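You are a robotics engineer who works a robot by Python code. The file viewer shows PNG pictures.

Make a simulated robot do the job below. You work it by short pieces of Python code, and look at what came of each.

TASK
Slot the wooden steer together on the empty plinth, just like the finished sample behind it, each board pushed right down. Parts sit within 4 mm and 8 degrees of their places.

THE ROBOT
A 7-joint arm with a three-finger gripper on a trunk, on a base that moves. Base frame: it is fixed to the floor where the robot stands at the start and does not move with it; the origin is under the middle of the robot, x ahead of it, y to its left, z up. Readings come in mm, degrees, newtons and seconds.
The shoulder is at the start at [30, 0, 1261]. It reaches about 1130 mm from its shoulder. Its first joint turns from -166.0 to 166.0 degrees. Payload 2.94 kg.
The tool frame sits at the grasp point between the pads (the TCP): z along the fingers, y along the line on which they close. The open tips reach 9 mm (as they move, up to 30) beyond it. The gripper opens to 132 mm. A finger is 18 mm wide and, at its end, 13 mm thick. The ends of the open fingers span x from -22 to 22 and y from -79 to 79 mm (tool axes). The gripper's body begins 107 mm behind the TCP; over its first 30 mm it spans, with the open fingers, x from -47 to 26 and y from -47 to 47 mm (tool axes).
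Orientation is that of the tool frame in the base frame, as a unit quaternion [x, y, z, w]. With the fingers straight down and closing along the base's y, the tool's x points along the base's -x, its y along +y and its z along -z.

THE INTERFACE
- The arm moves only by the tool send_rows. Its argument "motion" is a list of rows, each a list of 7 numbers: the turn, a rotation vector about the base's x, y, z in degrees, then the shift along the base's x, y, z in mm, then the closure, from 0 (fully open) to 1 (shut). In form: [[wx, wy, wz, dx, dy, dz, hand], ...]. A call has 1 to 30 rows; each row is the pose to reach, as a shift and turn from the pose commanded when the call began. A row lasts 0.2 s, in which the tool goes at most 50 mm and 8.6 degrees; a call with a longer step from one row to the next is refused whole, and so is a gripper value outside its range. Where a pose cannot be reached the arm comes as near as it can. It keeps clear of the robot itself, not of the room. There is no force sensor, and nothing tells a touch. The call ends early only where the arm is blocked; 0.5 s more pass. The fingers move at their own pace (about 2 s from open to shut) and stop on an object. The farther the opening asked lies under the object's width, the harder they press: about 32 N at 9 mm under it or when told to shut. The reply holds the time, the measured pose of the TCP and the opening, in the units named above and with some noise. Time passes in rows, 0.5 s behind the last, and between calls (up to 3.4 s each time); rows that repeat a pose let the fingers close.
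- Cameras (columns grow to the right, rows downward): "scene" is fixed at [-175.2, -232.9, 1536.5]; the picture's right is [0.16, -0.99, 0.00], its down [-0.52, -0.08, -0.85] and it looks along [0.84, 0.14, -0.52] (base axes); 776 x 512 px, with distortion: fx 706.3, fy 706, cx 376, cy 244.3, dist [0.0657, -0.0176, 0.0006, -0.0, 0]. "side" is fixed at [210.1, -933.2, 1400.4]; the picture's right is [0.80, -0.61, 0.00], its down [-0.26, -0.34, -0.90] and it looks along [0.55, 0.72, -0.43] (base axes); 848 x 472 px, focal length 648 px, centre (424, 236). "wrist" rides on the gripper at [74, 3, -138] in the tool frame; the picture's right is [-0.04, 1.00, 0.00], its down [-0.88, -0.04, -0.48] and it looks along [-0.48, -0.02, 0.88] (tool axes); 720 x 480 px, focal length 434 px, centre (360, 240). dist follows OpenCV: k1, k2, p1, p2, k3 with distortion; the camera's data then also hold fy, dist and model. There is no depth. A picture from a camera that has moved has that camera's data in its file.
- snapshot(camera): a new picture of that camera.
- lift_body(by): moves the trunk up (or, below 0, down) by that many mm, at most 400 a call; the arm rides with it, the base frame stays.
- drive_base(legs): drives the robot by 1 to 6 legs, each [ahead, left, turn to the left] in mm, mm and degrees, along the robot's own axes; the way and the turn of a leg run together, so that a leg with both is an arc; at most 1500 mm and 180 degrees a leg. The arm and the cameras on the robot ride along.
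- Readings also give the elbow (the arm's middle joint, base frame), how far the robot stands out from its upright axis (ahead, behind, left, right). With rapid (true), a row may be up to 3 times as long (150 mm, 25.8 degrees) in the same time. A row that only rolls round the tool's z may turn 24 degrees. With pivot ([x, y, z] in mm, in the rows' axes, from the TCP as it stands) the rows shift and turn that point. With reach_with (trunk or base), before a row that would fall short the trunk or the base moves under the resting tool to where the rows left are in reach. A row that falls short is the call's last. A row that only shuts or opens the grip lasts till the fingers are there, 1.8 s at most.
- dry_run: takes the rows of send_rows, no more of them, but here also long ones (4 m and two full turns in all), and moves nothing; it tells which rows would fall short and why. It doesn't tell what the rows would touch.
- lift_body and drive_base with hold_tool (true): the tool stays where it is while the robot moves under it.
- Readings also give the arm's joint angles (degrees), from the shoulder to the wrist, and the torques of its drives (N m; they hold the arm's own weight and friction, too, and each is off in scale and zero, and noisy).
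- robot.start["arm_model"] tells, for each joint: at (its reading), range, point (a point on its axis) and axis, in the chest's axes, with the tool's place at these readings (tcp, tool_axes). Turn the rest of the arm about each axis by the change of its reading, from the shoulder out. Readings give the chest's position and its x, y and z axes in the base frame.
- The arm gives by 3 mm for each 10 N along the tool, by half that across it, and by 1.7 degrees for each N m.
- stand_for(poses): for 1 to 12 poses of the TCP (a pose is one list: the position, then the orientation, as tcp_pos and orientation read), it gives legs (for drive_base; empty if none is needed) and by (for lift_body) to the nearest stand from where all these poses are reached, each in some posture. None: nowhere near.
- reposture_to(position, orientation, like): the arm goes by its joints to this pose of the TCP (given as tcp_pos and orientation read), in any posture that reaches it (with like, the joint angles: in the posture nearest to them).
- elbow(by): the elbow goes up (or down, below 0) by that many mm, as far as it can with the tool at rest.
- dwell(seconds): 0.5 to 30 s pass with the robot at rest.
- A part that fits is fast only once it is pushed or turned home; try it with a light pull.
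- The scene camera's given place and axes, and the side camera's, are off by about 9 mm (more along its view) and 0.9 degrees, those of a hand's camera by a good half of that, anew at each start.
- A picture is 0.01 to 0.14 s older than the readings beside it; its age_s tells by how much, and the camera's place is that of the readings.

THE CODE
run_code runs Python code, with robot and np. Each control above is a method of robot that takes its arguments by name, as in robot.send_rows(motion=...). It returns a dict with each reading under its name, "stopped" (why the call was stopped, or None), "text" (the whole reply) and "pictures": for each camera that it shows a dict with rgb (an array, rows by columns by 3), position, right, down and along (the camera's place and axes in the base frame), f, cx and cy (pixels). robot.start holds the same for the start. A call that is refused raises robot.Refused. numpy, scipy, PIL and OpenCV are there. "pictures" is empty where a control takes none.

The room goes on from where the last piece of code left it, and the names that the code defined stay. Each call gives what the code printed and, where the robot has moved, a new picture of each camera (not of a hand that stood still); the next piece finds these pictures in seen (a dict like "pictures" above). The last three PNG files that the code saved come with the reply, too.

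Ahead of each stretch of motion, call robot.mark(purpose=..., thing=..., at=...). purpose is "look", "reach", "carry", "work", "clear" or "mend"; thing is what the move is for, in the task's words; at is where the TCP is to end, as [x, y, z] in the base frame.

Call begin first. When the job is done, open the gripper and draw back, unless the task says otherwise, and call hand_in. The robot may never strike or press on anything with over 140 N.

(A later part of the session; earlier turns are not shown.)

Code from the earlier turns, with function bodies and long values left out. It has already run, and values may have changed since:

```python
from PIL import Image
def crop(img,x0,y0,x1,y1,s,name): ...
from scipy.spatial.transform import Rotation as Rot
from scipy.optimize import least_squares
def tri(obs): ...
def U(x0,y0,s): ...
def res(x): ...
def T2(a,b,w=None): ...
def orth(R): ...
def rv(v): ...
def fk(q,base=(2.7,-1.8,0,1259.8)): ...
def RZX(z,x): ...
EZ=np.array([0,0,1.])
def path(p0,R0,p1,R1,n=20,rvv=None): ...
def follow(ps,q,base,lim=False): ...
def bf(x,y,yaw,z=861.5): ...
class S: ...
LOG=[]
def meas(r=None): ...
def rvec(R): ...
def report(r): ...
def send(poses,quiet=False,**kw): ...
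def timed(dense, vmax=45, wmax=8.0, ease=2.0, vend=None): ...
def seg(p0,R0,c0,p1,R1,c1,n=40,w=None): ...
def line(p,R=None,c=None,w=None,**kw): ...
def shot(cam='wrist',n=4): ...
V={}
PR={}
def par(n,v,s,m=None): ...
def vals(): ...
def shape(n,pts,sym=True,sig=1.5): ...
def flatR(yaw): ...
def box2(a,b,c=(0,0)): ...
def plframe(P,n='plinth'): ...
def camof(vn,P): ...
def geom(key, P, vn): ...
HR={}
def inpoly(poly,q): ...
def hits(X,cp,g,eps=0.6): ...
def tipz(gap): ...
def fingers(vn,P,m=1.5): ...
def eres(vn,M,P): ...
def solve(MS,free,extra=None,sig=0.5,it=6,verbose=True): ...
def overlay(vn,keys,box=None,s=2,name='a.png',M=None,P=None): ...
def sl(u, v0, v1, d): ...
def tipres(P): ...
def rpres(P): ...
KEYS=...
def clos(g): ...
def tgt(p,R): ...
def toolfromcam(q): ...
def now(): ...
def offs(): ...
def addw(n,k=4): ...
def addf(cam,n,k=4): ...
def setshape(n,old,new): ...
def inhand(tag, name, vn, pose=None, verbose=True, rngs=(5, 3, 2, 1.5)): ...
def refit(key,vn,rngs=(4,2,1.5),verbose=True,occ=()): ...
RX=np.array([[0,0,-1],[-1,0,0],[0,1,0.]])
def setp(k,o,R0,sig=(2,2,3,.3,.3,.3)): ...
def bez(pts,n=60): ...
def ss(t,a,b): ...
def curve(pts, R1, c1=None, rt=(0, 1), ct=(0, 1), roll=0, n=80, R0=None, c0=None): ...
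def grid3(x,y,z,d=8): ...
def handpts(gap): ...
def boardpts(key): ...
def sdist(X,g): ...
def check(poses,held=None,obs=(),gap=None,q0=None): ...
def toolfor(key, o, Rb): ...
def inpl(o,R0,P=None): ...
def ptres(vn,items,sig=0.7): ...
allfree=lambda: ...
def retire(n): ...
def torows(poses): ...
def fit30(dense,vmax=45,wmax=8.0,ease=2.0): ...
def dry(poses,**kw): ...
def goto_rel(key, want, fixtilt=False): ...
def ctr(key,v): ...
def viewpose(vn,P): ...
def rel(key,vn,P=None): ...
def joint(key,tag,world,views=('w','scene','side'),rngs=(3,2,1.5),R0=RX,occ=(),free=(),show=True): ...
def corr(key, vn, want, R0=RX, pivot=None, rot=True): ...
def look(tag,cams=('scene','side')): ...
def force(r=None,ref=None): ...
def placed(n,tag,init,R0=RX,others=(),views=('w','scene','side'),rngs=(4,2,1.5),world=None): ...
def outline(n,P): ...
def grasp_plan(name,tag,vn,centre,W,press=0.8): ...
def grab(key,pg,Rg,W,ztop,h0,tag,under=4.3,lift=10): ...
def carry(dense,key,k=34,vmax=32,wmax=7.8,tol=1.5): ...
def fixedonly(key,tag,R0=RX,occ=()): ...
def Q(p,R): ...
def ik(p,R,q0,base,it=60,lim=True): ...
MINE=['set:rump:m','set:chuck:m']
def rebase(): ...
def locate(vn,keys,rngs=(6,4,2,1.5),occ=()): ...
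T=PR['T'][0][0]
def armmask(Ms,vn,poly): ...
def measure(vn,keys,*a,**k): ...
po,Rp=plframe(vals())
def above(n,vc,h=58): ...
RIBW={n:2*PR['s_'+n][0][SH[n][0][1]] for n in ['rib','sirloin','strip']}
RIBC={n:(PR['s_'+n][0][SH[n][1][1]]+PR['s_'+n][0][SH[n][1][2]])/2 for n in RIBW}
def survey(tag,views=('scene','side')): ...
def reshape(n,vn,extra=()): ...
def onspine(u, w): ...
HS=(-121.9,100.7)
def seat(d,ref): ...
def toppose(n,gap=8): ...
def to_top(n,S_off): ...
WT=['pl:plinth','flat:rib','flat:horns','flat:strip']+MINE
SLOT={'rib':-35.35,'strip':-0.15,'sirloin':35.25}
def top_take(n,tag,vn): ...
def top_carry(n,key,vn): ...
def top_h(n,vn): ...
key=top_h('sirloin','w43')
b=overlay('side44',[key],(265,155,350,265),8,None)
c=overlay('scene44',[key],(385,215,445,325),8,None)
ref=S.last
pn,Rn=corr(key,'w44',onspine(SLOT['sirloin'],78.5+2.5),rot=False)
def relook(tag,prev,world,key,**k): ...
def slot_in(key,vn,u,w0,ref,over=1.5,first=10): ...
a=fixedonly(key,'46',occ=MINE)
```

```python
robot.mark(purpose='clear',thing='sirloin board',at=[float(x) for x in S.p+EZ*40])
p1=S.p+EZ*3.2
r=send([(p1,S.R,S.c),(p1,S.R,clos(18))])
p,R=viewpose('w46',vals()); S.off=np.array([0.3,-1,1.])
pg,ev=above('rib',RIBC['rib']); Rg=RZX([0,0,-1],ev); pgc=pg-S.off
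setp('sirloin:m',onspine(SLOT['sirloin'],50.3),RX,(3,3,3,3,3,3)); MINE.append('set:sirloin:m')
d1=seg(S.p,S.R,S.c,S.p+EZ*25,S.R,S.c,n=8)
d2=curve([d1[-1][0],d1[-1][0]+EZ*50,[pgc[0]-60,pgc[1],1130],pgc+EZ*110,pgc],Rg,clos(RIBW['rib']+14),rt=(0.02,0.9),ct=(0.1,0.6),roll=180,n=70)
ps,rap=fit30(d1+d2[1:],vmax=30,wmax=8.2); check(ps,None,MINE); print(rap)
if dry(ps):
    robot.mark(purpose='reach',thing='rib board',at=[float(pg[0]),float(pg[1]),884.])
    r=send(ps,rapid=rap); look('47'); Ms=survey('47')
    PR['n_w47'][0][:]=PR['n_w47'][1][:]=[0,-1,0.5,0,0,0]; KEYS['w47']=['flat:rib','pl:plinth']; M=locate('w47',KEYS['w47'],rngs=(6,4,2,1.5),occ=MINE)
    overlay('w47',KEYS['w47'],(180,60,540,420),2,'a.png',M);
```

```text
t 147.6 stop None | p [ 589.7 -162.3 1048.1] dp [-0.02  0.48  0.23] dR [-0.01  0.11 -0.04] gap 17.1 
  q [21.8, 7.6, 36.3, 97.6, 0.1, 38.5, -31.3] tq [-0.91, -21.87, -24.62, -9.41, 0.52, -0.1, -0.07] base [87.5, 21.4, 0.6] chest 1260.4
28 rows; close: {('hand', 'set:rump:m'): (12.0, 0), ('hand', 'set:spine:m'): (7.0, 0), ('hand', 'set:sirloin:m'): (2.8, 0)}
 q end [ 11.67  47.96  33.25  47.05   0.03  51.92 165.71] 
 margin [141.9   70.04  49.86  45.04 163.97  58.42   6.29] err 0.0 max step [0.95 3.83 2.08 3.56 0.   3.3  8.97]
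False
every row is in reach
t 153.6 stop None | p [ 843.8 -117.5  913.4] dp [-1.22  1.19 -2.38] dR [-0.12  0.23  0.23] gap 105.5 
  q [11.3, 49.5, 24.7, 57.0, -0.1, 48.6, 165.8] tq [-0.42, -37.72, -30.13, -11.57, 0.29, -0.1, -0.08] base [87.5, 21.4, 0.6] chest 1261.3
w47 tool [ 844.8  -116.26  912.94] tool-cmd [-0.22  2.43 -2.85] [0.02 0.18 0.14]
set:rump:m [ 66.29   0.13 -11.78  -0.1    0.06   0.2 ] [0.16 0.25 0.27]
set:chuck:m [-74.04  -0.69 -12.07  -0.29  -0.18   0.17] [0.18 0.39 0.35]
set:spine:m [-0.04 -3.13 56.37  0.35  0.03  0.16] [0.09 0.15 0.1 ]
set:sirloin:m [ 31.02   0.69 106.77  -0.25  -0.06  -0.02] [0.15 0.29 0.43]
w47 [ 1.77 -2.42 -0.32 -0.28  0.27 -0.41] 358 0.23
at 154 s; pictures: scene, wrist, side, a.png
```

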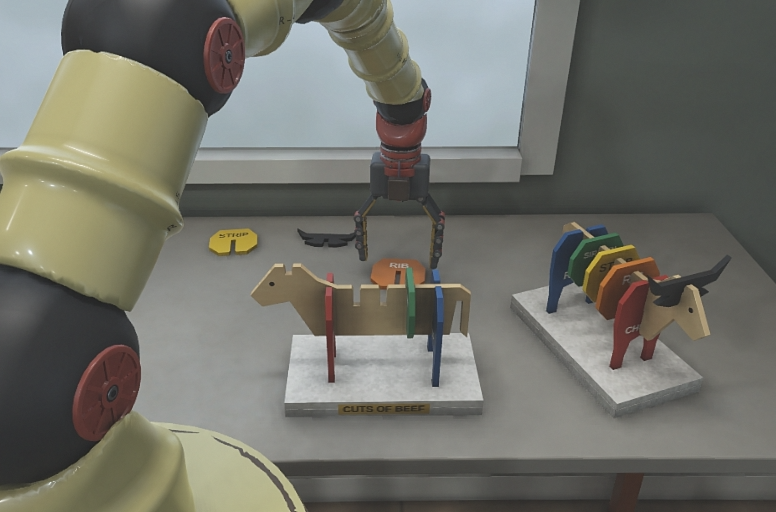

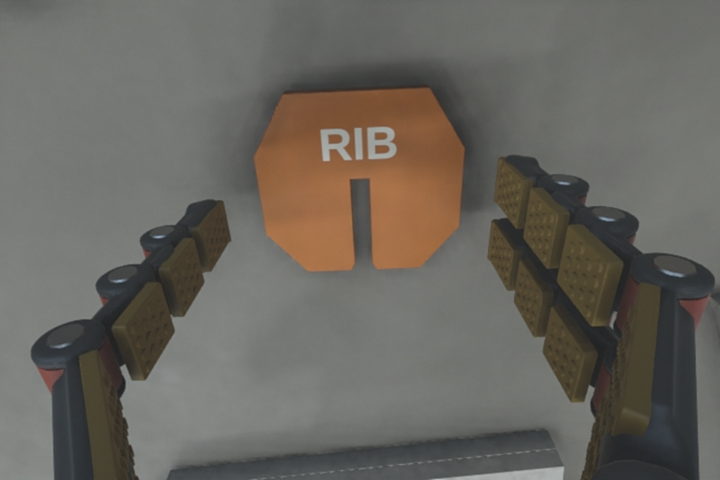

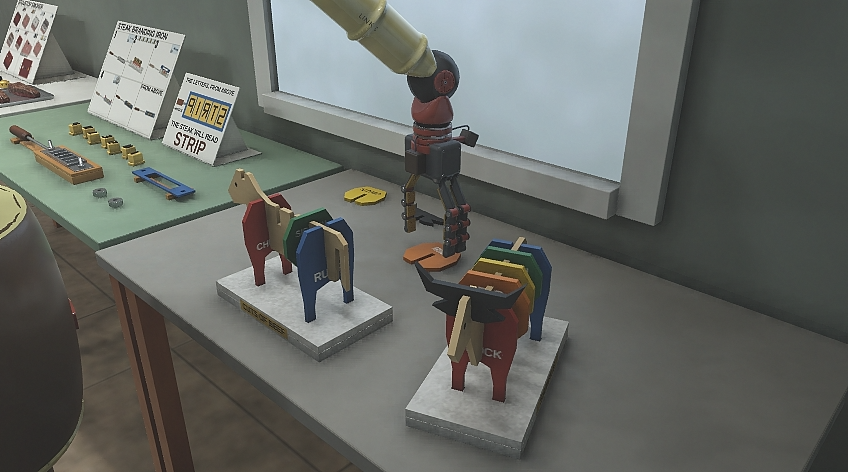

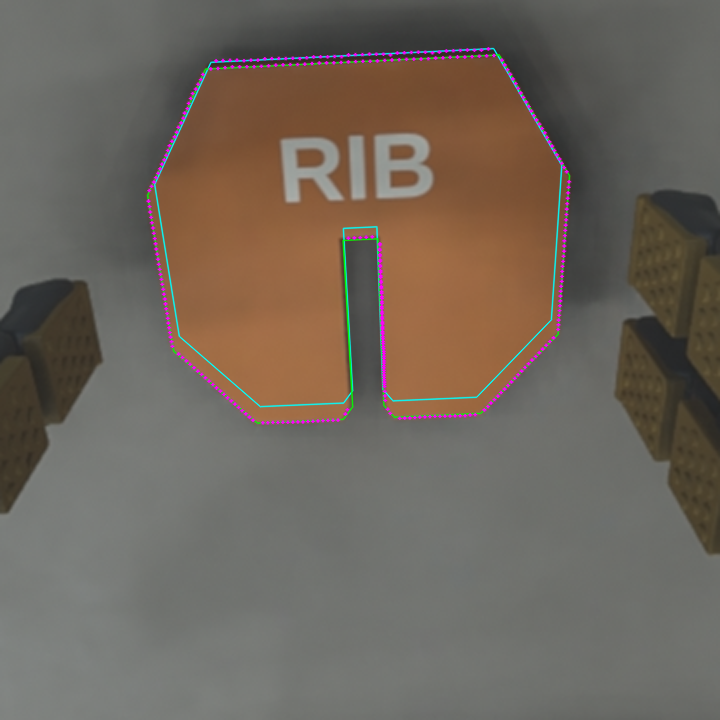

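```python
n='rib'; reshape(n,'w47'); W=RIBW[n]
key,pg,Rg,ztop=grasp_plan(n,'a','w47',(0,RIBC[n]),W,press=1.2); print(W,pg,ztop)
grab(key,pg,Rg,W,ztop,(-RIBC[n],0),'48',under=4.8)
bot=-outline(n,vals())[:,1].min()
pt,Rt=toolfor(key,*inpl(onspine(HS[0],112.5+bot+9),RX)); S.off=np.array([-0.2,1.4,-0.3]); ptc=pt-S.off; Rt=rv([0.1,-0.2,0])@Rt
dense=curve([S.p,S.p+[0,0,150],S.p+[-90,150,250],ptc+[40,90,70],ptc+[0,0,40],ptc],Rt,rt=(0.05,0.92),roll=-180)
ps=timed(dense,vmax=32,wmax=7.8,ease=3); check(ps,key,MINE+['flat:horns'],W); print([np.round(p).tolist() for p,R,c in ps[::4]])
```

```text
rib [ 852.68 -119.36    3.53] [ 1.69 -2.81 -0.12 -0.04  0.   -0.  ] [[-30.0, 38.0], [-46.1, 12.0], [-46.1, -26.2], [-28.1, -48.2], [-6.4, -48.2], [-4.3, -44.0], [-4.3, 0.0], [4.3, 0.0], [4.3, -44.0]] 0.09289806948181908
hand:rib:a w47 [ 6.31  0.64 46.17  0.01  0.16 -0.23] sd [0.05 0.03 0.11 0.13 0.19 0.07] n 258 res 0.08
centre in tool [-0.78  0.67 46.19] (by the table plane [-0.78  0.67 46.18] )
92.22520217047068 [ 844.29 -119.41  885.34] 16.95229809571294
t 155.7 stop None | p [ 843.9 -118.2  884. ] dp [-0.39  1.21 -1.34] dR [-0.01  0.23 -0.  ] gap 91.9 
  q [11.5, 52.2, 25.0, 55.6, -0.1, 47.1, 165.7] tq [-1.08, -36.46, -29.46, -11.09, 0.36, -0.06, -0.04] base [87.5, 21.4, 0.6] chest 1261.3
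t 156.9 stop None | p [ 844.4 -116.4  895.2] dp [ 0.11  3.01 -0.14] dR [-0.01  0.34 -0.  ] gap 91.9 
  q [11.4, 51.2, 24.9, 56.1, -0.1, 47.6, 165.8] tq [-0.57, -37.15, -30.55, -11.66, 0.34, -0.01, -0.05] base [87.5, 21.4, 0.6] chest 1261.3
w48 tool [ 845.26 -117.79  894.76] tool-cmd [ 0.98  1.61 -0.58] [ 0.1   0.28 -0.07]
hand:rib:a w48 [ 6.51 -0.08 17.17 -0.11  0.35 -0.17] sd [0.03 0.02 0.09 0.1  0.1  0.05] n 300 res 0.12
41 rows; close: {('hand', 'table'): (17.7, 0), ('held', 'table'): (16.6, 0), ('held', 'set:spine:m'): (9.6, 40)}
 q end [-31.54  22.97  50.85  90.01 -68.54  95.55 -14.8 ] 
 margin [132.1   66.56  44.15  48.69  95.45  18.35   6.36] err 0.0 max step [1.7  3.72 2.1  1.96 2.69 2.64 5.61]
[[844.0, -119.0, 901.0], [824.0, -92.0, 998.0], [789.0, -53.0, 1056.0], [757.0, -24.0, 1088.0], [725.0, -2.0, 1110.0], [695.0, 16.0, 1126.0], [665.0, 28.0, 1137.0], [636.0, 35.0, 1143.0], [608.0, 36.0, 1144.0], [580.0, 28.0, 1137.0], [559.0, 9.0, 1105.0]]
at 157 s; pictures: scene, wrist, side
```

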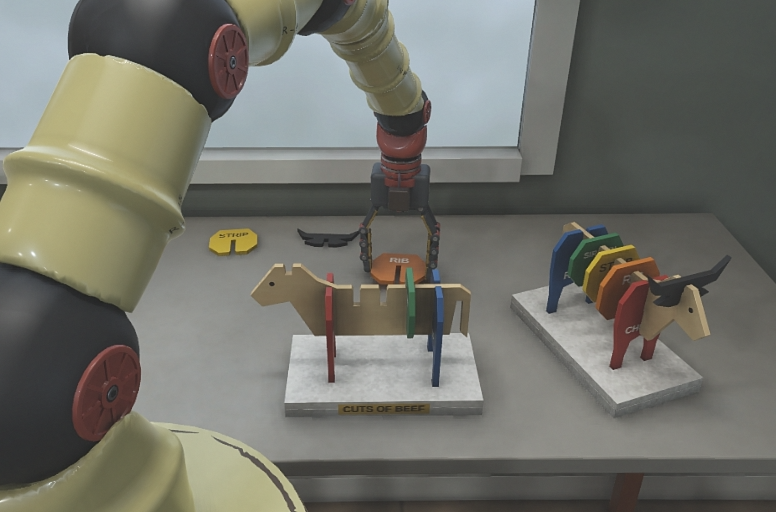

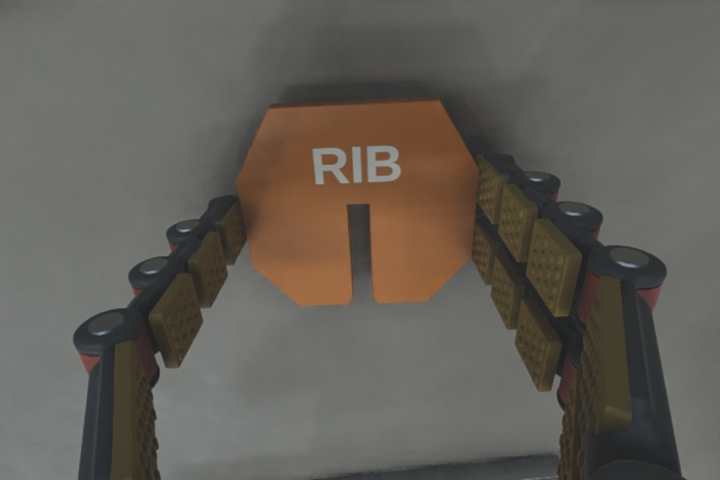

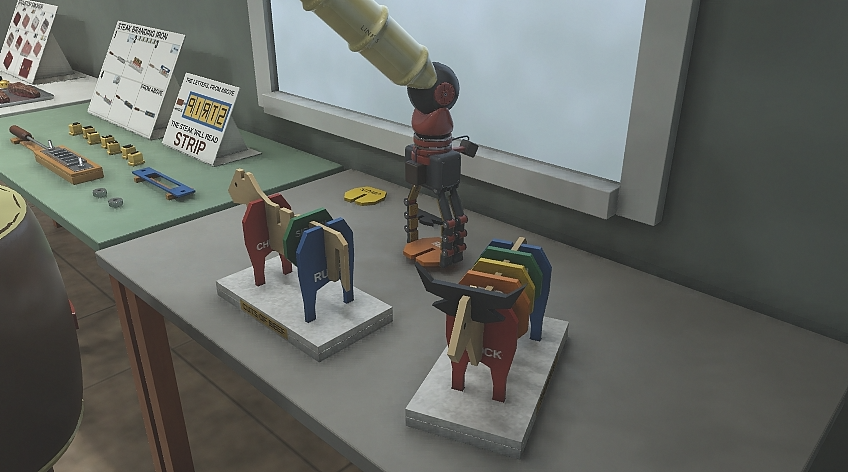

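```python
robot.mark(purpose='carry',thing='rib board',at=[float(x) for x in pt-EZ*68])
WORLD=['pl:plinth','set:spine:s','set:horns:s']+MINE
if carry(dense,key,k=36,wmax=8.2):
    look('49'); PR['n_w49'][0][:]=PR['n_w49'][1][:]=0
    Ms=joint(key,'49',WORLD,rngs=(4,3,2,1.5,1.5)); a=fixedonly(key,'49',occ=MINE); print('want',onspine(*HS))
    overlay('w49',[key]+WORLD,(200,60,520,480),2,'a.png');
```

```text
every row is in reach
t 161.9 stop None | p [ 710.2    8.5 1120.2] dp [1.2  0.22 0.72] dR [-0.1   0.09 -0.02] gap 91.9 
  q [-12.9, 31.6, 22.3, 75.4, -34.8, 80.1, 91.9] tq [-0.85, -31.17, -28.3, -11.07, -0.6, 0.88, 0.0] base [87.5, 21.4, 0.6] chest 1261.4
t 166.7 stop None | p [ 557.7   10.3 1105.2] dp [-1.51  1.07  0.41] dR [ 0.07  0.06 -0.21] gap 91.9 
  q [-32.0, 33.8, 30.4, 104.9, -67.7, 93.6, -9.5] tq [-0.22, -25.88, -19.94, -3.61, 0.02, 1.78, -0.12] base [87.5, 21.4, 0.6] chest 1262.0
w49 tool [ 559.61   10.33 1105.94] tool-cmd [0.39 1.1  1.15] [-0.01 -0.   -0.05]
('w', 'scene', 'side') o [-125.3    -1.45  227.16] rot [0.28 0.1  0.03] h [ 6.39 -0.16 17.34 -0.22  0.52 -0.04] n [-1.52 -0.17 -0.22  0.2   0.09  0.2 ] {'w49': (821, 0.3), 'scene49': (67, 0.15), 'side49': (35, 0.32)}
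fixed cams only [-125.23   -1.52  226.56    0.34   -0.01    0.02] [0.09 0.2  0.23 0.27 0.16 0.18]
want [-125.83   -0.16  157.14]
at 167 s; pictures: scene, wrist, side, a.png
```

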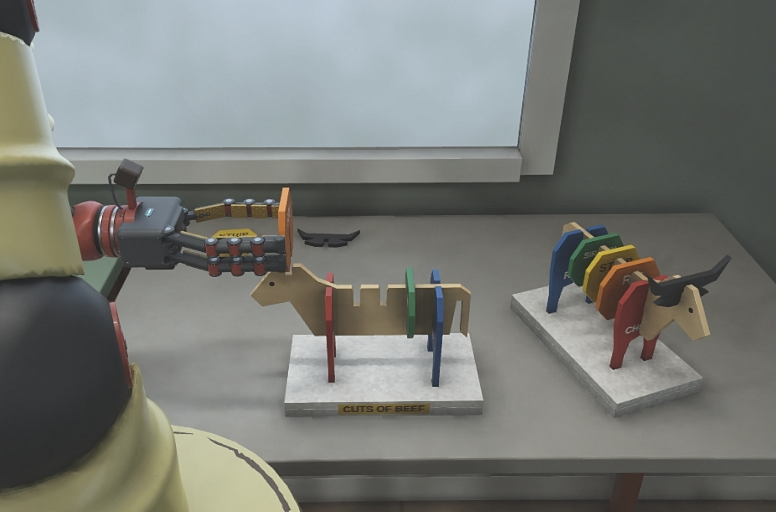

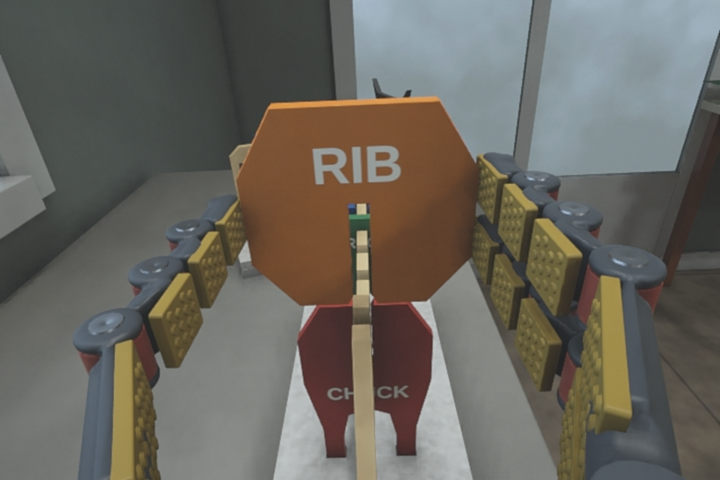

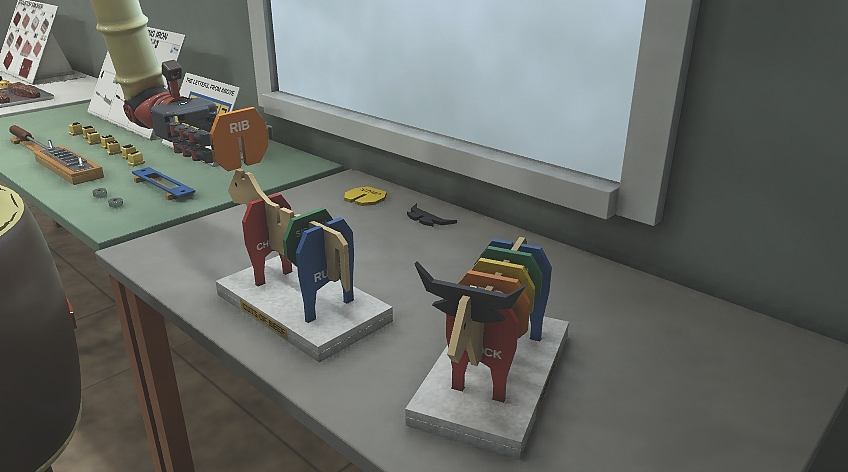

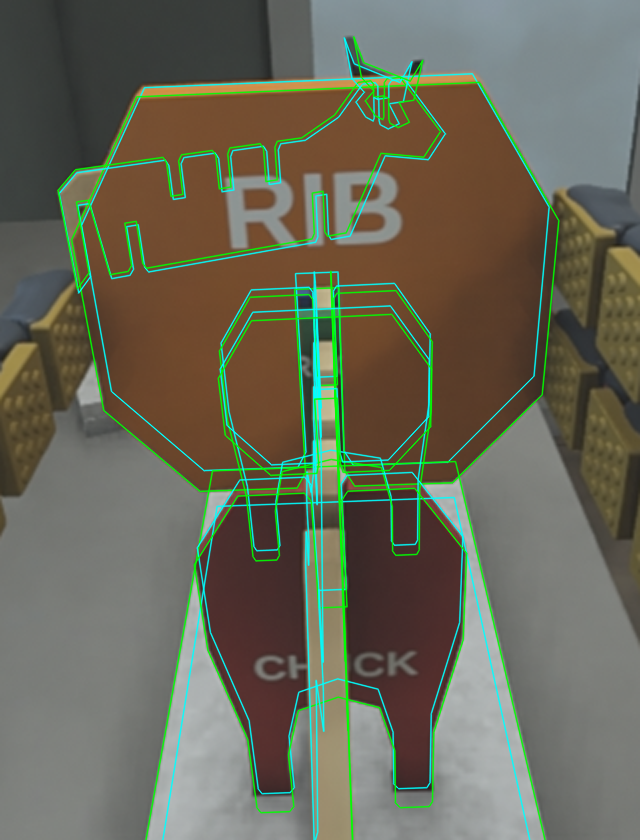

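```python
def rest_in(n,key,t0,W):
    global ref
    ref=S.last; t=[str(t0+i) for i in range(4)]
    pn,Rn=corr(key,'w'+t[0],onspine(HS[0],112.5+3),rot=False); print(pn-S.p)
    r=send(timed(curve([S.p,[pn[0],pn[1],S.p[2]-1],[pn[0],pn[1],S.p[2]-4],[pn[0],pn[1],S.p[2]-8],pn],Rn),vmax=7,ease=2)); F=force(ref=ref); print('F',F)
    o=relook(t[1],t[0],WORLD,key); want=onspine(*HS); d=want-o; print('to go',d)
    if F[2]>3 or np.abs(d[:2]).max()>2: print('CHECK'); return False
    dd=Rp@np.r_[d[:2],0]
    r=send(timed(curve([S.p,S.p+dd,S.p+dd-EZ*4,S.p+dd+EZ*(d[2]-0.3)],S.R),vmax=4,ease=1)); F=force(ref=ref); print('F',F)
    o=relook(t[2],t[1],WORLD,key)
    if o[2]>158.5: print('CHECK'); return False
    robot.mark(purpose='clear',thing=n+' board',at=[float(x) for x in S.p-Rp[:,0]*25])
    r=send([(S.p,S.R,clos(W+14))]); look(t[3]); PR['n_w'+t[3]][0][:]=PR['n_w'+t[3]][1][:]=PR['n_w'+t[2]][0]*[1,1,1,0,0,0]
    placed(n,t[3],o,world=WORLD); return True
ok=rest_in('rib',key,49,W)
if ok:
    DEPTH=7.5; TIPX=1.3
    ps=to_top('rib',np.array([0.3,1.2,1.0])); check(ps,None,MINE+['set:rib:m']); dry(ps)
```

```text
[  1.1    0.72 -55.22]
t 169.0 stop None | p [ 560.3    9.9 1049.3] dp [-0.01 -0.05 -0.27] dR [ 0.07  0.06 -0.21] gap 91.9 
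  q [-31.9, 40.5, 32.0, 100.0, -67.7, 92.3, -6.3] tq [-1.17, -26.53, -19.58, -3.12, 0.0, 1.76, -0.13] base [87.5, 21.4, 0.6] chest 1262.0
F [ 0.46 -1.36 -0.  ]
w50 tool [ 561.43   10.17 1049.89] tool-cmd [1.12 0.21 0.32] [-0.04  0.05 -0.1 ]
('w', 'scene', 'side') o [-125.21   -0.37  170.54] rot [0.75 0.23 0.27] h [ 6.21 -0.04 17.75 -0.07  0.07  0.07] n [-2.2   0.49 -0.7  -0.02 -0.36  0.33] {'w50': (698, 0.28), 'scene50': (50, 0.13), 'side50': (30, 0.89)}
to go [ -0.62   0.22 -13.4 ]
t 170.2 stop None | p [ 561.7   12.7 1035.5] dp [ 1.28  2.11 -0.37] dR [-0.05  0.05 -0.33] gap 91.9 
  q [-31.9, 42.3, 32.4, 98.6, -67.6, 92.1, -5.6] tq [-1.38, -25.4, -18.48, -3.05, 0.12, 1.18, -0.11] base [87.5, 21.4, 0.6] chest 1262.0
F [ 0.81 -1.53  2.29]
w51 tool [ 560.97   10.45 1036.65] tool-cmd [ 0.56 -0.14  0.78] [-0.29 -0.07 -0.06]
('w', 'scene', 'side') o [-125.48   -0.48  156.36] rot [1.23 0.17 0.23] h [ 6.29 -0.13 17.79 -0.13 -0.    0.41] n [-1.97  0.46 -1.77  0.13 -0.41  0.31] {'w51': (830, 0.28), 'scene51': (48, 0.12), 'side51': (28, 1.07)}
t 171.5 stop None | p [ 561.7   11.2 1036.1] dp [1.28 0.61 0.23] dR [-0.22  0.1  -0.15] gap 106.6 
  q [-31.9, 42.4, 32.4, 98.6, -67.6, 92.1, -5.5] tq [-0.97, -27.29, -19.06, -2.44, 0.17, 1.71, -0.14] base [87.5, 21.4, 0.6] chest 1262.0
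w52 tool [ 560.55    9.46 1037.1 ] tool-cmd [ 0.13 -1.14  1.23] [-0.15  0.16 -0.03]
rib [-125.73   -0.25  156.55    0.26   -0.19    0.26] sd [0.07 0.03 0.15 0.05 0.09 0.09] {'w52': (787, 0.24), 'scene52': (65, 0.14), 'side52': (28, 0.5)}
21 rows; close: {('hand', 'set:spine:m'): (20.4, 20), ('hand', 'set:rib:m'): (6.6, 0)}
 q end [  5.13 -13.34  52.84  94.43   0.05  46.25 -14.48] 
 margin [128.54  68.81  42.14  52.57  96.74  19.91 157.52] err 0.0 max step [3.7  4.99 3.35 3.   5.87 4.16 3.13]
every row is in reach
at 172 s; pictures: scene, wrist, side
```

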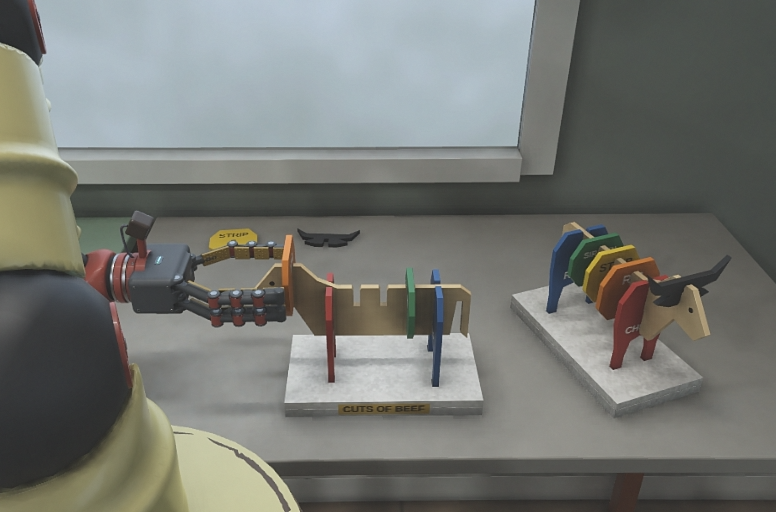

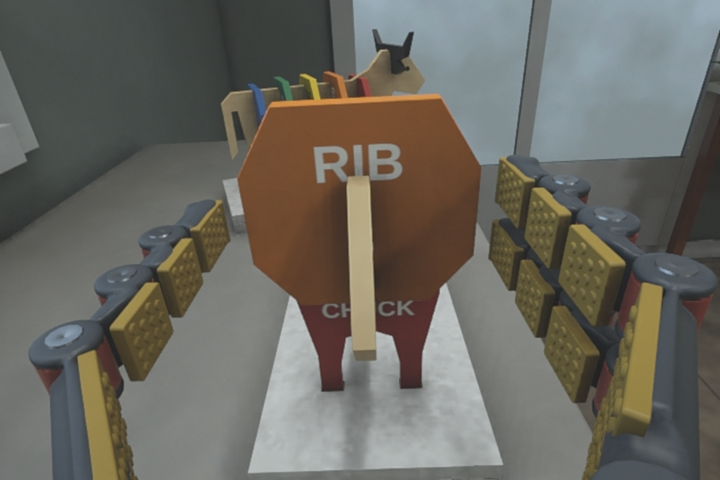

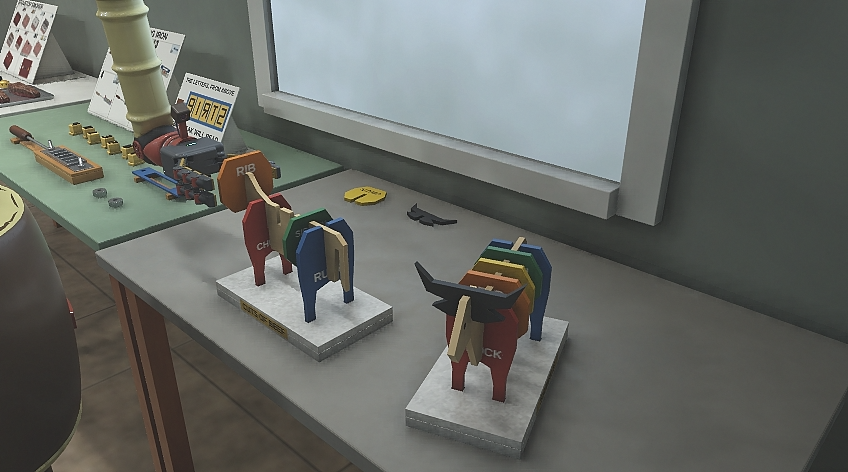

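```python
def top_take(n,tag,vn):
    p,R=viewpose(vn,vals()); pg=S.p+toppose(n)-p; print('err',(pg-S.p)@Rp)
    r=send(line(pg,vmax=4,ease=1,c=clos(20))+[(pg,S.R,clos(3))])
    addw('w'+tag); PR['n_w'+tag][0][:]=PR['n_w'+tag][1][:]=PR['n_'+vn][0]*[1,1,1,0,0,0]
    locate('w'+tag,WT,rngs=(3,2,1.5),occ=['set:%s:m'%n]); return top_h(n,'w'+tag)
def top_all(n,t0,ps):
    global key,WT
    t=[str(t0+i) for i in range(3)]
    robot.mark(purpose='reach',thing=n+' board',at=[float(x) for x in toppose(n)])
    r=send(ps); look(t[0]); PR['n_w'+t[0]][0][:]=PR['n_w'+t[0]][1][:]=[0.5,-1,1,0,0,0]
    WT=['pl:plinth','flat:horns']+MINE
    M=locate('w'+t[0],WT+['set:%s:m'%n],rngs=(5,3,2,1.5))
    p,R=viewpose('w'+t[0],vals()); e=(toppose(n)-p)@Rp
    if np.abs(e[:2]).max()>4 or abs(e[2]+4)>4: print('CHECK',e); return False
    key=top_take(n,t[1],'w'+t[0])
    ps,pn=top_carry(n,key,'w'+t[1]); check(ps,key,MINE,8)
    if not(6<S.last['finger_gap']<9.5 and dry(ps)): return False
    robot.mark(purpose='carry',thing=n+' board',at=[float(x) for x in pn-EZ*85])
    r=send(ps); relook(t[2],t[1],WT,key); fixedonly(key,t[2],occ=MINE); print('want',onspine(SLOT[n],50.3)); return True
top_all('rib',53,ps)
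```

```text
t 176.7 stop None | p [ 561.9  -10.  1102.6] dp [-0.71  1.3  -1.16] dR [ 0.1   0.12 -0.04] gap 26.9 
  q [4.9, 1.6, 26.1, 112.4, 0.2, 39.8, -14.5] tq [-1.17, -17.76, -22.59, -10.62, 0.31, -0.07, 0.01] base [87.5, 21.4, 0.6] chest 1261.0
w53 tool [ 562.96  -10.49 1104.13] tool-cmd [0.35 0.81 0.37] [-0.09  0.2  -0.01]
w53 [-0.57 -0.98  0.26 -0.07 -0.13  0.36] 939 0.29
err [-1.27  0.75 -3.63]
t 178.1 stop None | p [ 563.4   -8.4 1098.6] dp [ 0.27  1.52 -1.53] dR [-0.02  0.23  0.07] gap 8.0 
  q [4.5, 2.1, 26.4, 112.2, 0.0, 39.5, -14.0] tq [-0.77, -18.24, -23.01, -10.42, 0.33, -0.01, -0.06] base [87.5, 21.4, 0.6] chest 1261.0
w54 tool [ 563.92   -7.84 1099.04] tool-cmd [ 0.79  2.09 -1.1 ] [-0.14  0.43 -0.11]
w54 [-0.3  -1.74  0.97 -0.08 -0.17  0.46] 854 0.28
in hand [ 0.31  3.93 58.68  0.   -0.55  0.  ]
13 rows; close: {('hand', 'set:spine:m'): (22.6, 0), ('held', 'set:chuck:m'): (27.9, 12), ('held', 'set:spine:m'): (0.1, 0)}
 q end [ 15.07 -11.35  50.76  89.26   0.01  51.49 -24.4 ] 
 margin [148.93  68.29  44.21  40.95 163.94  59.87 147.6 ] err 0.0 max step [1.87 4.19 5.12 3.79 0.01 2.97 1.87]
every row is in reach
t 181.3 stop None | p [ 577.9  -96.4 1134.8] dp [-0.29 -1.   -0.88] dR [0.09 0.24 0.07] gap 8.0 
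  q [15.0, 3.3, 23.6, 107.6, 0.0, 45.6, -24.4] tq [-1.17, -20.03, -23.76, -11.28, 0.34, -0.06, 0.02] base [87.5, 21.4, 0.6] chest 1261.2
w55 tool [ 577.84  -95.69 1134.51] tool-cmd [-0.35 -0.29 -1.17] [-0.15  0.37  0.03]
('w', 'scene', 'side') o [-35.7    0.94 194.1 ] rot [ 0.13 -0.94  0.18] h [ 0.02  3.29 58.03  0.81 -0.44  0.21] n [ 2.14 -2.16  2.39 -0.04 -0.07  0.35] {'w55': (984, 0.18), 'scene55': (75, 0.25), 'side55': (52, 0.12)}
fixed cams only [-35.64   1.01 194.27   0.03  -1.     0.2 ] [0.11 0.17 0.22 0.26 0.2  0.17]
want [-39.3    0.39 106.7 ]
at 181 s; pictures: scene, wrist, side
```

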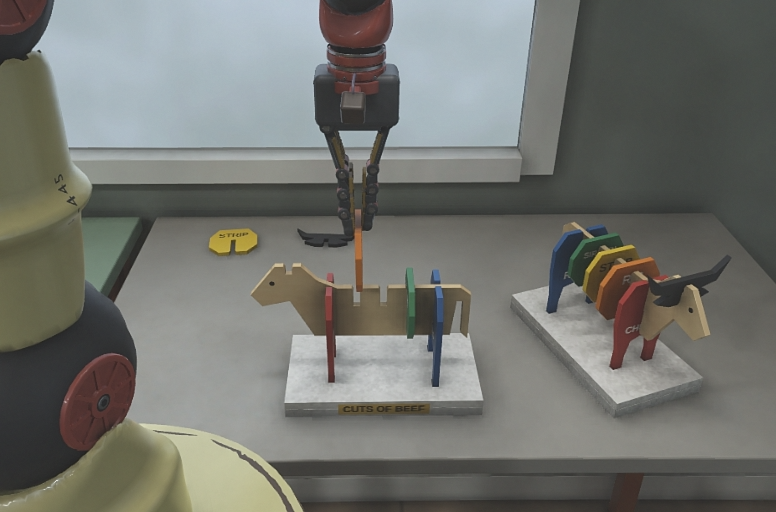

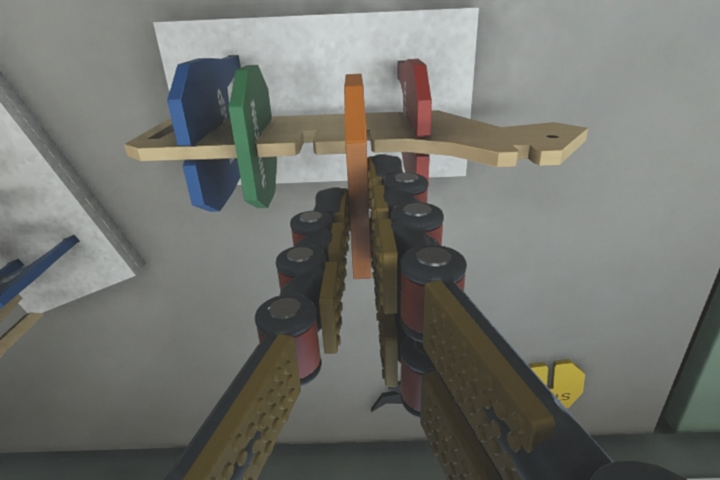

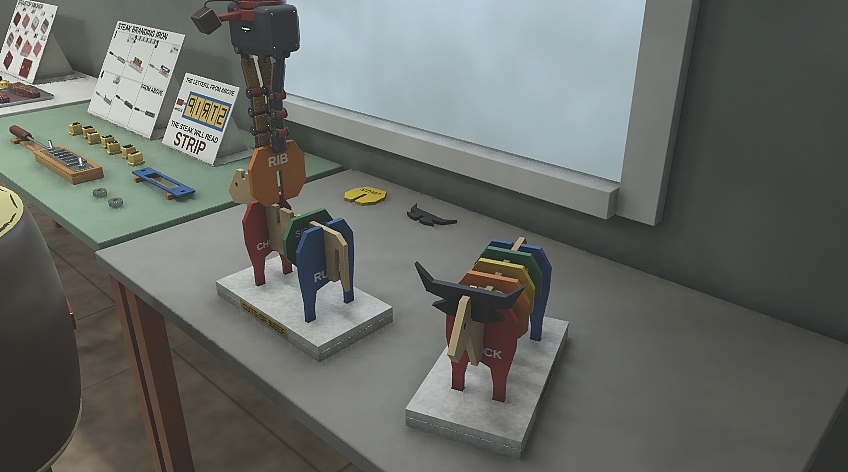

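```python
def survey(tag,views=('scene','side'),occ=(),show=True):
    for g in (2.5,1.5):
        Ms={v+tag:measure(v+tag,MINE,rng=g,occ=['pl:plinth']+list(occ)) for v in views}; sd=solve(Ms,['a_'+k[4:] for k in MINE],verbose=False)
    if show:
        for k in MINE: print(k,PR['a_'+k[4:]][0])
    return Ms
def finish(n,key,t0):
    global ref
    t=[str(t0+i) for i in range(3)]; survey(t[0],occ=[key]); ref=S.last
    pn,Rn=corr(key,'w'+t[0],onspine(SLOT[n],78.5+2.5),rot=False); print((pn-S.p)@Rp)
    r=send(timed(curve([S.p,[pn[0],pn[1],S.p[2]-1],[pn[0],pn[1],S.p[2]-4],[pn[0],pn[1],S.p[2]-8],pn],Rn),vmax=7,ease=2)); F=force(ref=ref); print('F',F)
    o=relook(t[1],t[0],WT,key); d=onspine(SLOT[n],50.3)-o; print('to go',d); ref=S.last
    if F[2]>4 or np.abs(d[:2]).max()>2.5: print('CHECK'); return False
    robot.mark(purpose='work',thing=n+' board',at=[float(x) for x in S.p+EZ*d[2]])
    if not slot_in(key,'w'+t[1],SLOT[n],50.3,ref,over=2.0): print('CHECK'); return False
    o=relook(t[2],t[1],WT,key); return o[2]<108.5
ok=finish('rib',key,55); print(ok)
```

```text
set:rump:m [ 66.56  -0.02 -11.83  -0.13   0.    -0.22]
set:chuck:m [-74.06  -0.39 -12.    -0.27  -0.09  -0.13]
set:spine:m [ 0.08 -3.4  56.41  0.32 -0.   -0.23]
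set:sirloin:m [ 31.02   0.27 106.97   0.19   0.23  -0.38]
[ -3.48  -0.71 -56.67]
t 183.9 stop None | p [ 577.3  -90.8 1080. ] dp [0.41 1.29 0.99] dR [-0.    0.   -0.04] gap 8.0 
  q [14.4, 6.5, 27.3, 108.3, 0.2, 37.7, -24.0] tq [-0.4, -20.13, -23.55, -10.44, 0.38, -0.23, -0.1] base [87.5, 21.4, 0.6] chest 1263.2
F [-0.22  0.46  1.38]
w56 tool [ 576.98  -90.68 1078.35] tool-cmd [ 0.1   1.41 -0.66] [-0.14  0.02 -0.07]
('w', 'scene', 'side') o [-41.57   0.39 137.  ] rot [ 0.81 -0.38  0.41] h [-0.18  3.77 57.98  0.35 -0.6  -0.22] n [ 0.81 -2.18  1.4   0.13 -0.23  0.26] {'w56': (1021, 0.23), 'scene56': (64, 0.29), 'side56': (40, 0.12)}
to go [  2.39   0.   -30.27]
t 185.4 stop None | p [ 577.7  -94.4 1067.5] dp [ 0.4   0.05 -1.51] dR [-0.    0.   -0.04] gap 8.0 
  q [14.8, 7.3, 27.9, 108.0, 0.3, 36.6, -24.5] tq [-0.96, -20.76, -23.95, -9.97, 0.32, -0.15, -0.01] base [87.5, 21.4, 0.6] chest 1263.2
F [ 0.45 -0.29 -0.77]
t 186.9 stop None | p [ 578.2  -93.7 1048.3] dp [0.9  0.75 1.56] dR [ 0.01 -0.11 -0.04] gap 8.0 
  q [14.9, 8.8, 29.1, 107.8, 0.4, 34.1, -24.6] tq [-1.07, -19.36, -22.14, -9.16, 0.42, -0.22, -0.02] base [87.5, 21.4, 0.6] chest 1263.2
F [ 0.06 -0.75  2.81]
w57 tool [ 576.92  -93.79 1048.59] tool-cmd [-0.38  0.65  1.86] [-0.02 -0.07 -0.07]
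('w', 'scene', 'side') o [-38.73   0.8  106.45] rot [ 0.47 -0.44 -0.01] h [-0.23  3.46 58.45  0.63 -0.5   0.03] n [ 1.94 -1.68  1.06  0.19  0.13  0.09] {'w57': (1100, 0.32), 'scene57': (47, 0.3), 'side57': (27, 0.15)}
True
at 187 s; pictures: scene, wrist, side
```

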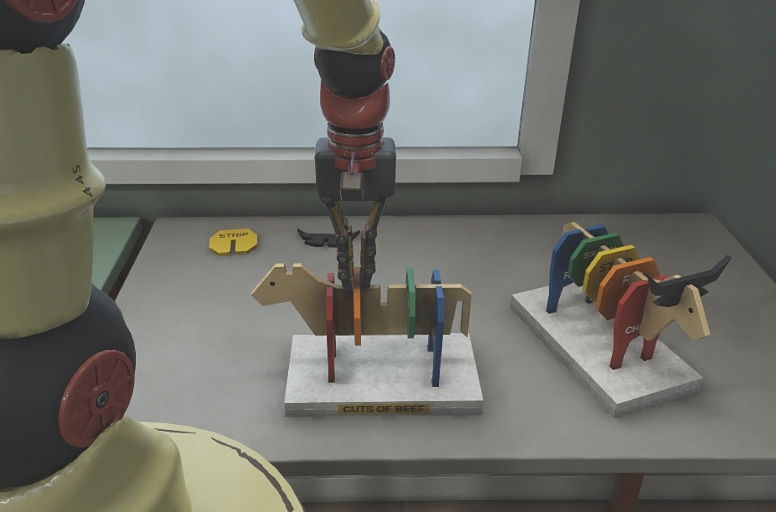

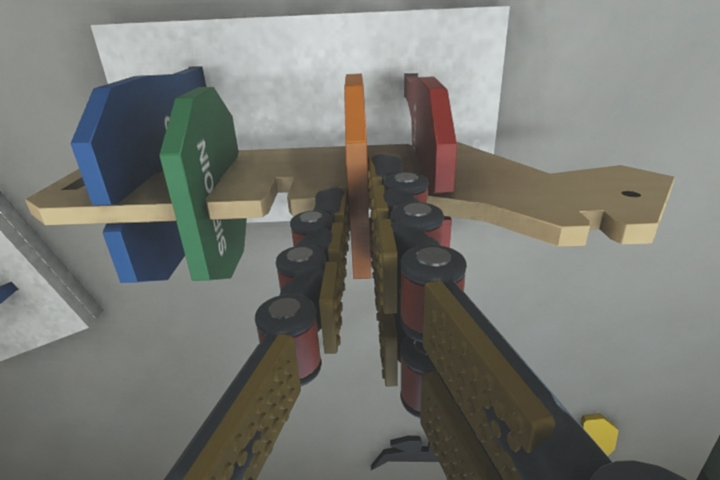

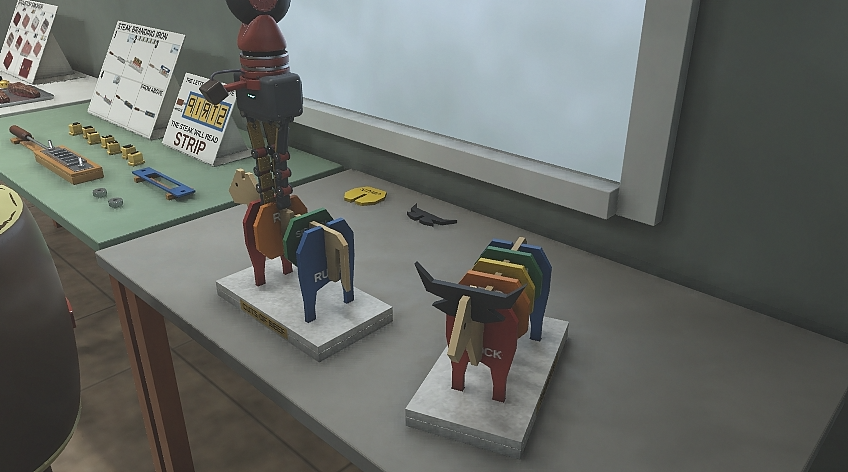

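```python
def ik3(p,R,q0,base,j3):
    def f(x):
        q=np.r_[x[:2],j3,x[2:]]; pp,RR,_,_=fk(q,base); return np.r_[(p-pp)/300,Rot.from_matrix(R@RR.T).as_rotvec()]
    s=least_squares(f,np.r_[q0[:2],q0[3:]]); return np.r_[s.x[:2],j3,s.x[2:]],np.linalg.norm(s.fun)*300
Hd=RZX(Rp[:,0],-EZ); pr=inpl([-125.7-19,0,157-4],RX)[0]
for chz in [1260,1200,1170,1140]:
    print(chz,[ik3(pr,Hd,[-32,35,40,90,-68,93,170],(87.5,21.4,0.6,chz),j3)[0][[1,3,6]].round().tolist() for j3 in (15,30,45,60)],ik3(np.array([903,196,885.]),RZX([0,0,-1],-bf(*PR['p_strip'][0])[2]),[-12,60,25,30,0,60,0],(87.5,21.4,0.6,chz),25)[0].round())
```

```text
1260 [[52.0, 109.0, 176.0], [44.0, 99.0, 174.0], [36.0, 89.0, 171.0], [28.0, 78.0, 167.0]] [-12.  65.  25.  30.   0.  61.  -4.]
1200 [[44.0, 112.0, 172.0], [36.0, 103.0, 170.0], [28.0, 93.0, 167.0], [19.0, 83.0, 163.0]] [-12.  59.  25.  33.   0.  64.  -4.]
1170 [[40.0, 114.0, 170.0], [32.0, 105.0, 168.0], [23.0, 95.0, 164.0], [15.0, 84.0, 160.0]] [-12.  57.  25.  33.   0.  65.  -4.]
1140 [[36.0, 115.0, 167.0], [28.0, 106.0, 165.0], [19.0, 96.0, 162.0], [10.0, 86.0, 157.0]] [-12.  54.  25.  33.   0.  67.  -4.]
at 187 s; pictures: none, as the robot has not moved
```

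```python
robot.mark(purpose='clear',thing='rib board',at=[float(x) for x in S.p+EZ*40])
p1=S.p+EZ*2.5
r=send([(p1,S.R,S.c),(p1,S.R,clos(17))])
setp('rib:m',onspine(SLOT['rib'],50.3),RX,(3,3,3,3,3,3)); MINE.append('set:rib:m')
pg,ev=above('strip',RIBC['strip'],h=62); Rg=RZX([0,0,-1],-ev); pgc=pg-np.array([0.5,0,-2.])+EZ*140
d1=seg(S.p,S.R,S.c,S.p+EZ*25,S.R,S.c,n=8)
d2=curve([d1[-1][0],d1[-1][0]+EZ*50,d1[-1][0]+[120,60,60],pgc+[-40,-40,30],pgc],Rg,clos(RIBW['strip']+14),rt=(0.1,0.9),ct=(0.15,0.6),n=70)
ps,rap=fit30(d1+d2[1:],vmax=36,wmax=8.2); check(ps+[(pgc-EZ*z,Rg,ps[-1][2]) for z in (50,100,140,170)],None,MINE); print(rap)
if dry(ps):
    robot.mark(purpose='reach',thing='strip board',at=[float(pg[0]),float(pg[1]),885.])
    r=send(ps,rapid=rap); z0=(now()[0][2]+r['tcp_pos'][2])/2
    r=robot.lift_body(by=-140); S.last=r; S.p=S.p-EZ*140; report(r)
    look('58'); Ms=survey('58')
    PR['n_w58'][0][:]=PR['n_w58'][1][:]=[0,-1,0.5,0,0,0]; KEYS['w58']=['flat:strip']; M=locate('w58',KEYS['w58'],rngs=(9,6,4,2,1.5),occ=MINE)
    overlay('w58',KEYS['w58'],(180,60,540,420),2,'a.png',M);
```

```text
t 187.9 stop None | p [ 577.7  -94.1 1047.9] dp [ 0.4   0.35 -1.34] dR [-0.    0.   -0.04] gap 16.4 
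  q [14.9, 8.8, 29.1, 107.7, 0.3, 34.2, -24.6] tq [-0.48, -20.72, -22.25, -8.49, 0.25, 0.07, -0.03] base [87.5, 21.4, 0.6] chest 1263.1
20 rows; close: {('hand', 'table'): (12.0, 19), ('hand', 'sill'): (28.0, 19), ('hand', 'set:chuck:m'): (10.3, 0), ('hand', 'set:spine:m'): (9.5, 0), ('hand', 'set:rib:m'): (3.5, 0)}
 q end [-11.71  64.24  23.96  31.48   0.1   60.47  -3.56] 
 margin [149.01  53.76  49.78  29.48 163.9   43.49 147.68] err 0.0 max step [2.71 6.43 3.8  5.79 0.01 4.34 2.1 ]
False
every row is in reach
t 191.6 stop None | p [ 906.3  198.8 1062.2] dp [ 3.72  3.19 -0.58] dR [-0.13  0.1   0.06] gap 100.8 
  q [-12.1, 55.3, 8.1, 48.8, 0.0, 67.5, -3.3] tq [-0.45, -39.46, -31.46, -13.18, 0.51, -0.07, -0.1] base [87.5, 21.4, 0.6] chest 1263.6
t 194.5 stop None | p [905.8 198.8 923.3] dp [3.22 3.19 0.52] dR [ 0.03 -0.23 -0.07] gap 100.8 
  q [-12.1, 55.2, 8.6, 48.4, 0.0, 67.4, -3.3] tq [-0.1, -38.27, -31.3, -13.02, 0.39, 0.05, -0.07] base [87.5, 21.4, 0.6] chest 1124.0
w58 tool [905.26 198.05 923.11] tool-cmd [2.68 2.44 0.33] [-0.15 -0.05  0.02]
set:rump:m [ 66.58  -0.07 -11.77  -0.15  -0.07  -0.12]
set:chuck:m [-73.92  -0.19 -12.15  -0.29  -0.14  -0.13]
set:spine:m [-0.05 -2.87 56.33  0.43 -0.03 -0.17]
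set:sirloin:m [ 31.18   0.52 106.76  -0.25  -0.08  -0.59]
set:rib:m [-39.36   0.81 106.96   0.23  -0.07   0.4 ]
w58 [ 1.92  0.62  0.82 -0.17 -0.31 -0.74] 201 0.17
at 194 s; pictures: scene, wrist, side, a.png
```

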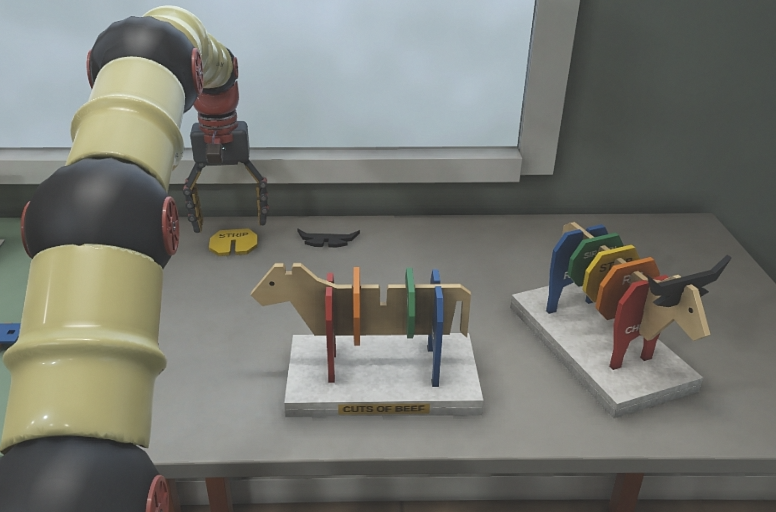

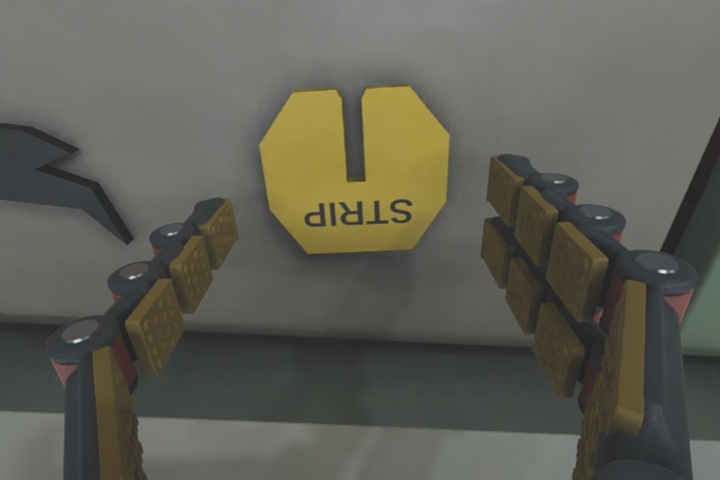

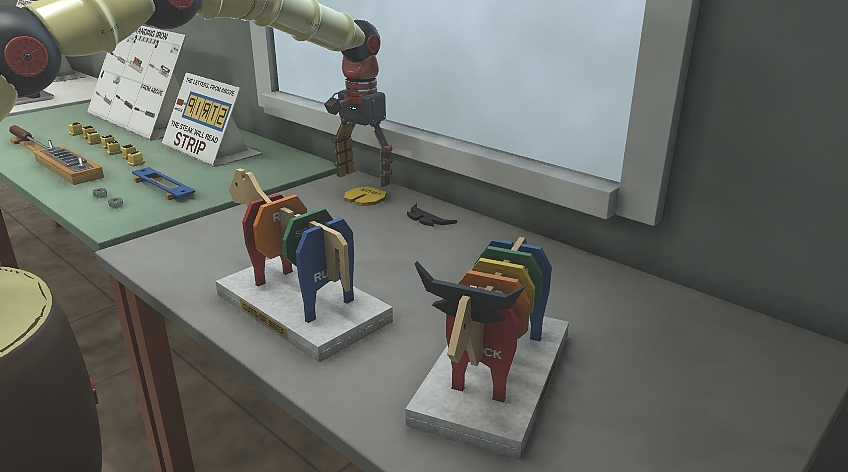

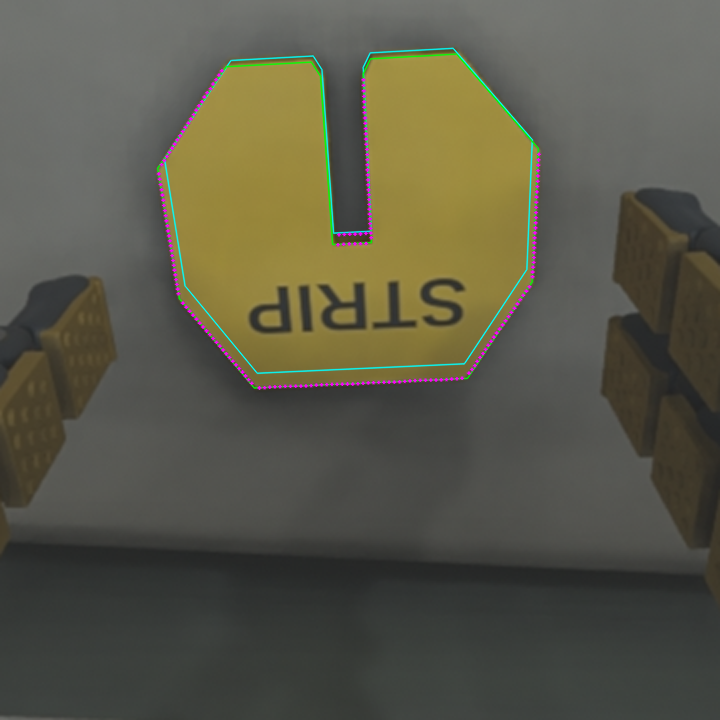

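```python
n='strip'; KEYS['w58']=['flat:strip','flat:horns']; reshape(n,'w58'); W=RIBW[n]
key,pg,Rg,ztop=grasp_plan(n,'a','w58',(0,RIBC[n]),W,press=1.2); print(W,pg,ztop,HR['strip:a'])
grab(key,pg,Rg,W,ztop,(RIBC[n],0),'59',under=4.8)
bot=-outline(n,vals())[:,1].min()
pt,Rt=toolfor(key,*inpl(onspine(HS[0],112.5+bot+10),RX)); S.off=np.array([-0.5,1.0,0.3]); ptc=pt-S.off
dense=curve([S.p,S.p+[-15,0,110],S.p+[-180,0,230],ptc+[30,110,70],ptc+[0,0,40],ptc],Rt,rt=(0.12,0.92))
ps=timed(dense,vmax=32,wmax=7.5,ease=3); check(ps+[(ptc-EZ*z,Rt,S.c) for z in (20,40,55,64)],key,MINE+['flat:horns'],W); dry(ps+[(ptc-EZ*66,Rt,S.c)])
```

```text
strip [906.51 197.27  16.03] [ 1.07  0.55  2.09  0.13  0.16 -0.37] [[-27.5, 38.5], [-43.8, 12.0], [-43.8, -20.6], [-26.4, -41.8], [-6.4, -41.8], [-4.5, -39.0], [-4.5, -0.0], [4.5, -0.0], [4.5, -39.0]] 0.08720390578347881
hand:strip:a w58 [ 0.09 -1.33 58.62  0.03 -0.29 -0.58] sd [0.04 0.03 0.11 0.15 0.22 0.07] n 275 res 0.06
centre in tool [ 4.36 -1.37 58.65] (by the table plane [ 4.34 -1.38 58.57] )
87.61202926625032 [898.75 193.1  880.92] 17.982310932111155 [[-0. -1.  0.]
 [-1.  0.  0.]
 [-0. -0. -1.]]
t 196.8 stop None | p [901.4 195.9 885.5] dp [2.65 2.8  4.58] dR [ 0.02 -0.11 -0.18] gap 85.8 
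  q [-11.9, 56.4, 10.2, 49.0, 0.1, 64.0, -4.0] tq [-0.58, -31.7, -25.24, -10.34, 0.28, -0.45, 0.0] base [87.5, 21.4, 0.6] chest 1124.1
t 198.6 stop None | p [901.  194.4 889.2] dp [ 2.25  1.3  -1.72] dR [-0.   -0.   -0.18] gap 85.8 
  q [-11.9, 55.5, 10.4, 49.8, 0.0, 63.9, -3.9] tq [-0.61, -40.17, -32.12, -13.07, 0.45, 0.02, -0.05] base [87.5, 21.4, 0.6] chest 1124.3
w59 tool [901.05 194.53 888.51] tool-cmd [ 2.3   1.43 -2.41] [-0.17  0.03 -0.14]
hand:strip:a w59 [-5.3  -0.07 21.42 -0.07  0.59 -0.03] sd [0.06 0.03 0.19 0.12 0.22 0.06] n 216 res 0.1
29 rows; close: {('hand', 'table'): (12.0, 0), ('hand', 'sill'): (33.6, 0), ('held', 'table'): (7.6, 0), ('held', 'set:spine:m'): (0.1, 28)}
 q end [-31.95  13.29  52.87  90.83 -69.13  99.15 158.45] 
 margin [127.19  63.91  40.36  38.37  93.4   12.13  13.55] err 0.0 max step [ 2.48  7.47  4.04  5.62  7.82  5.06 11.61]
every row is in reach
at 199 s; pictures: scene, wrist, side
```

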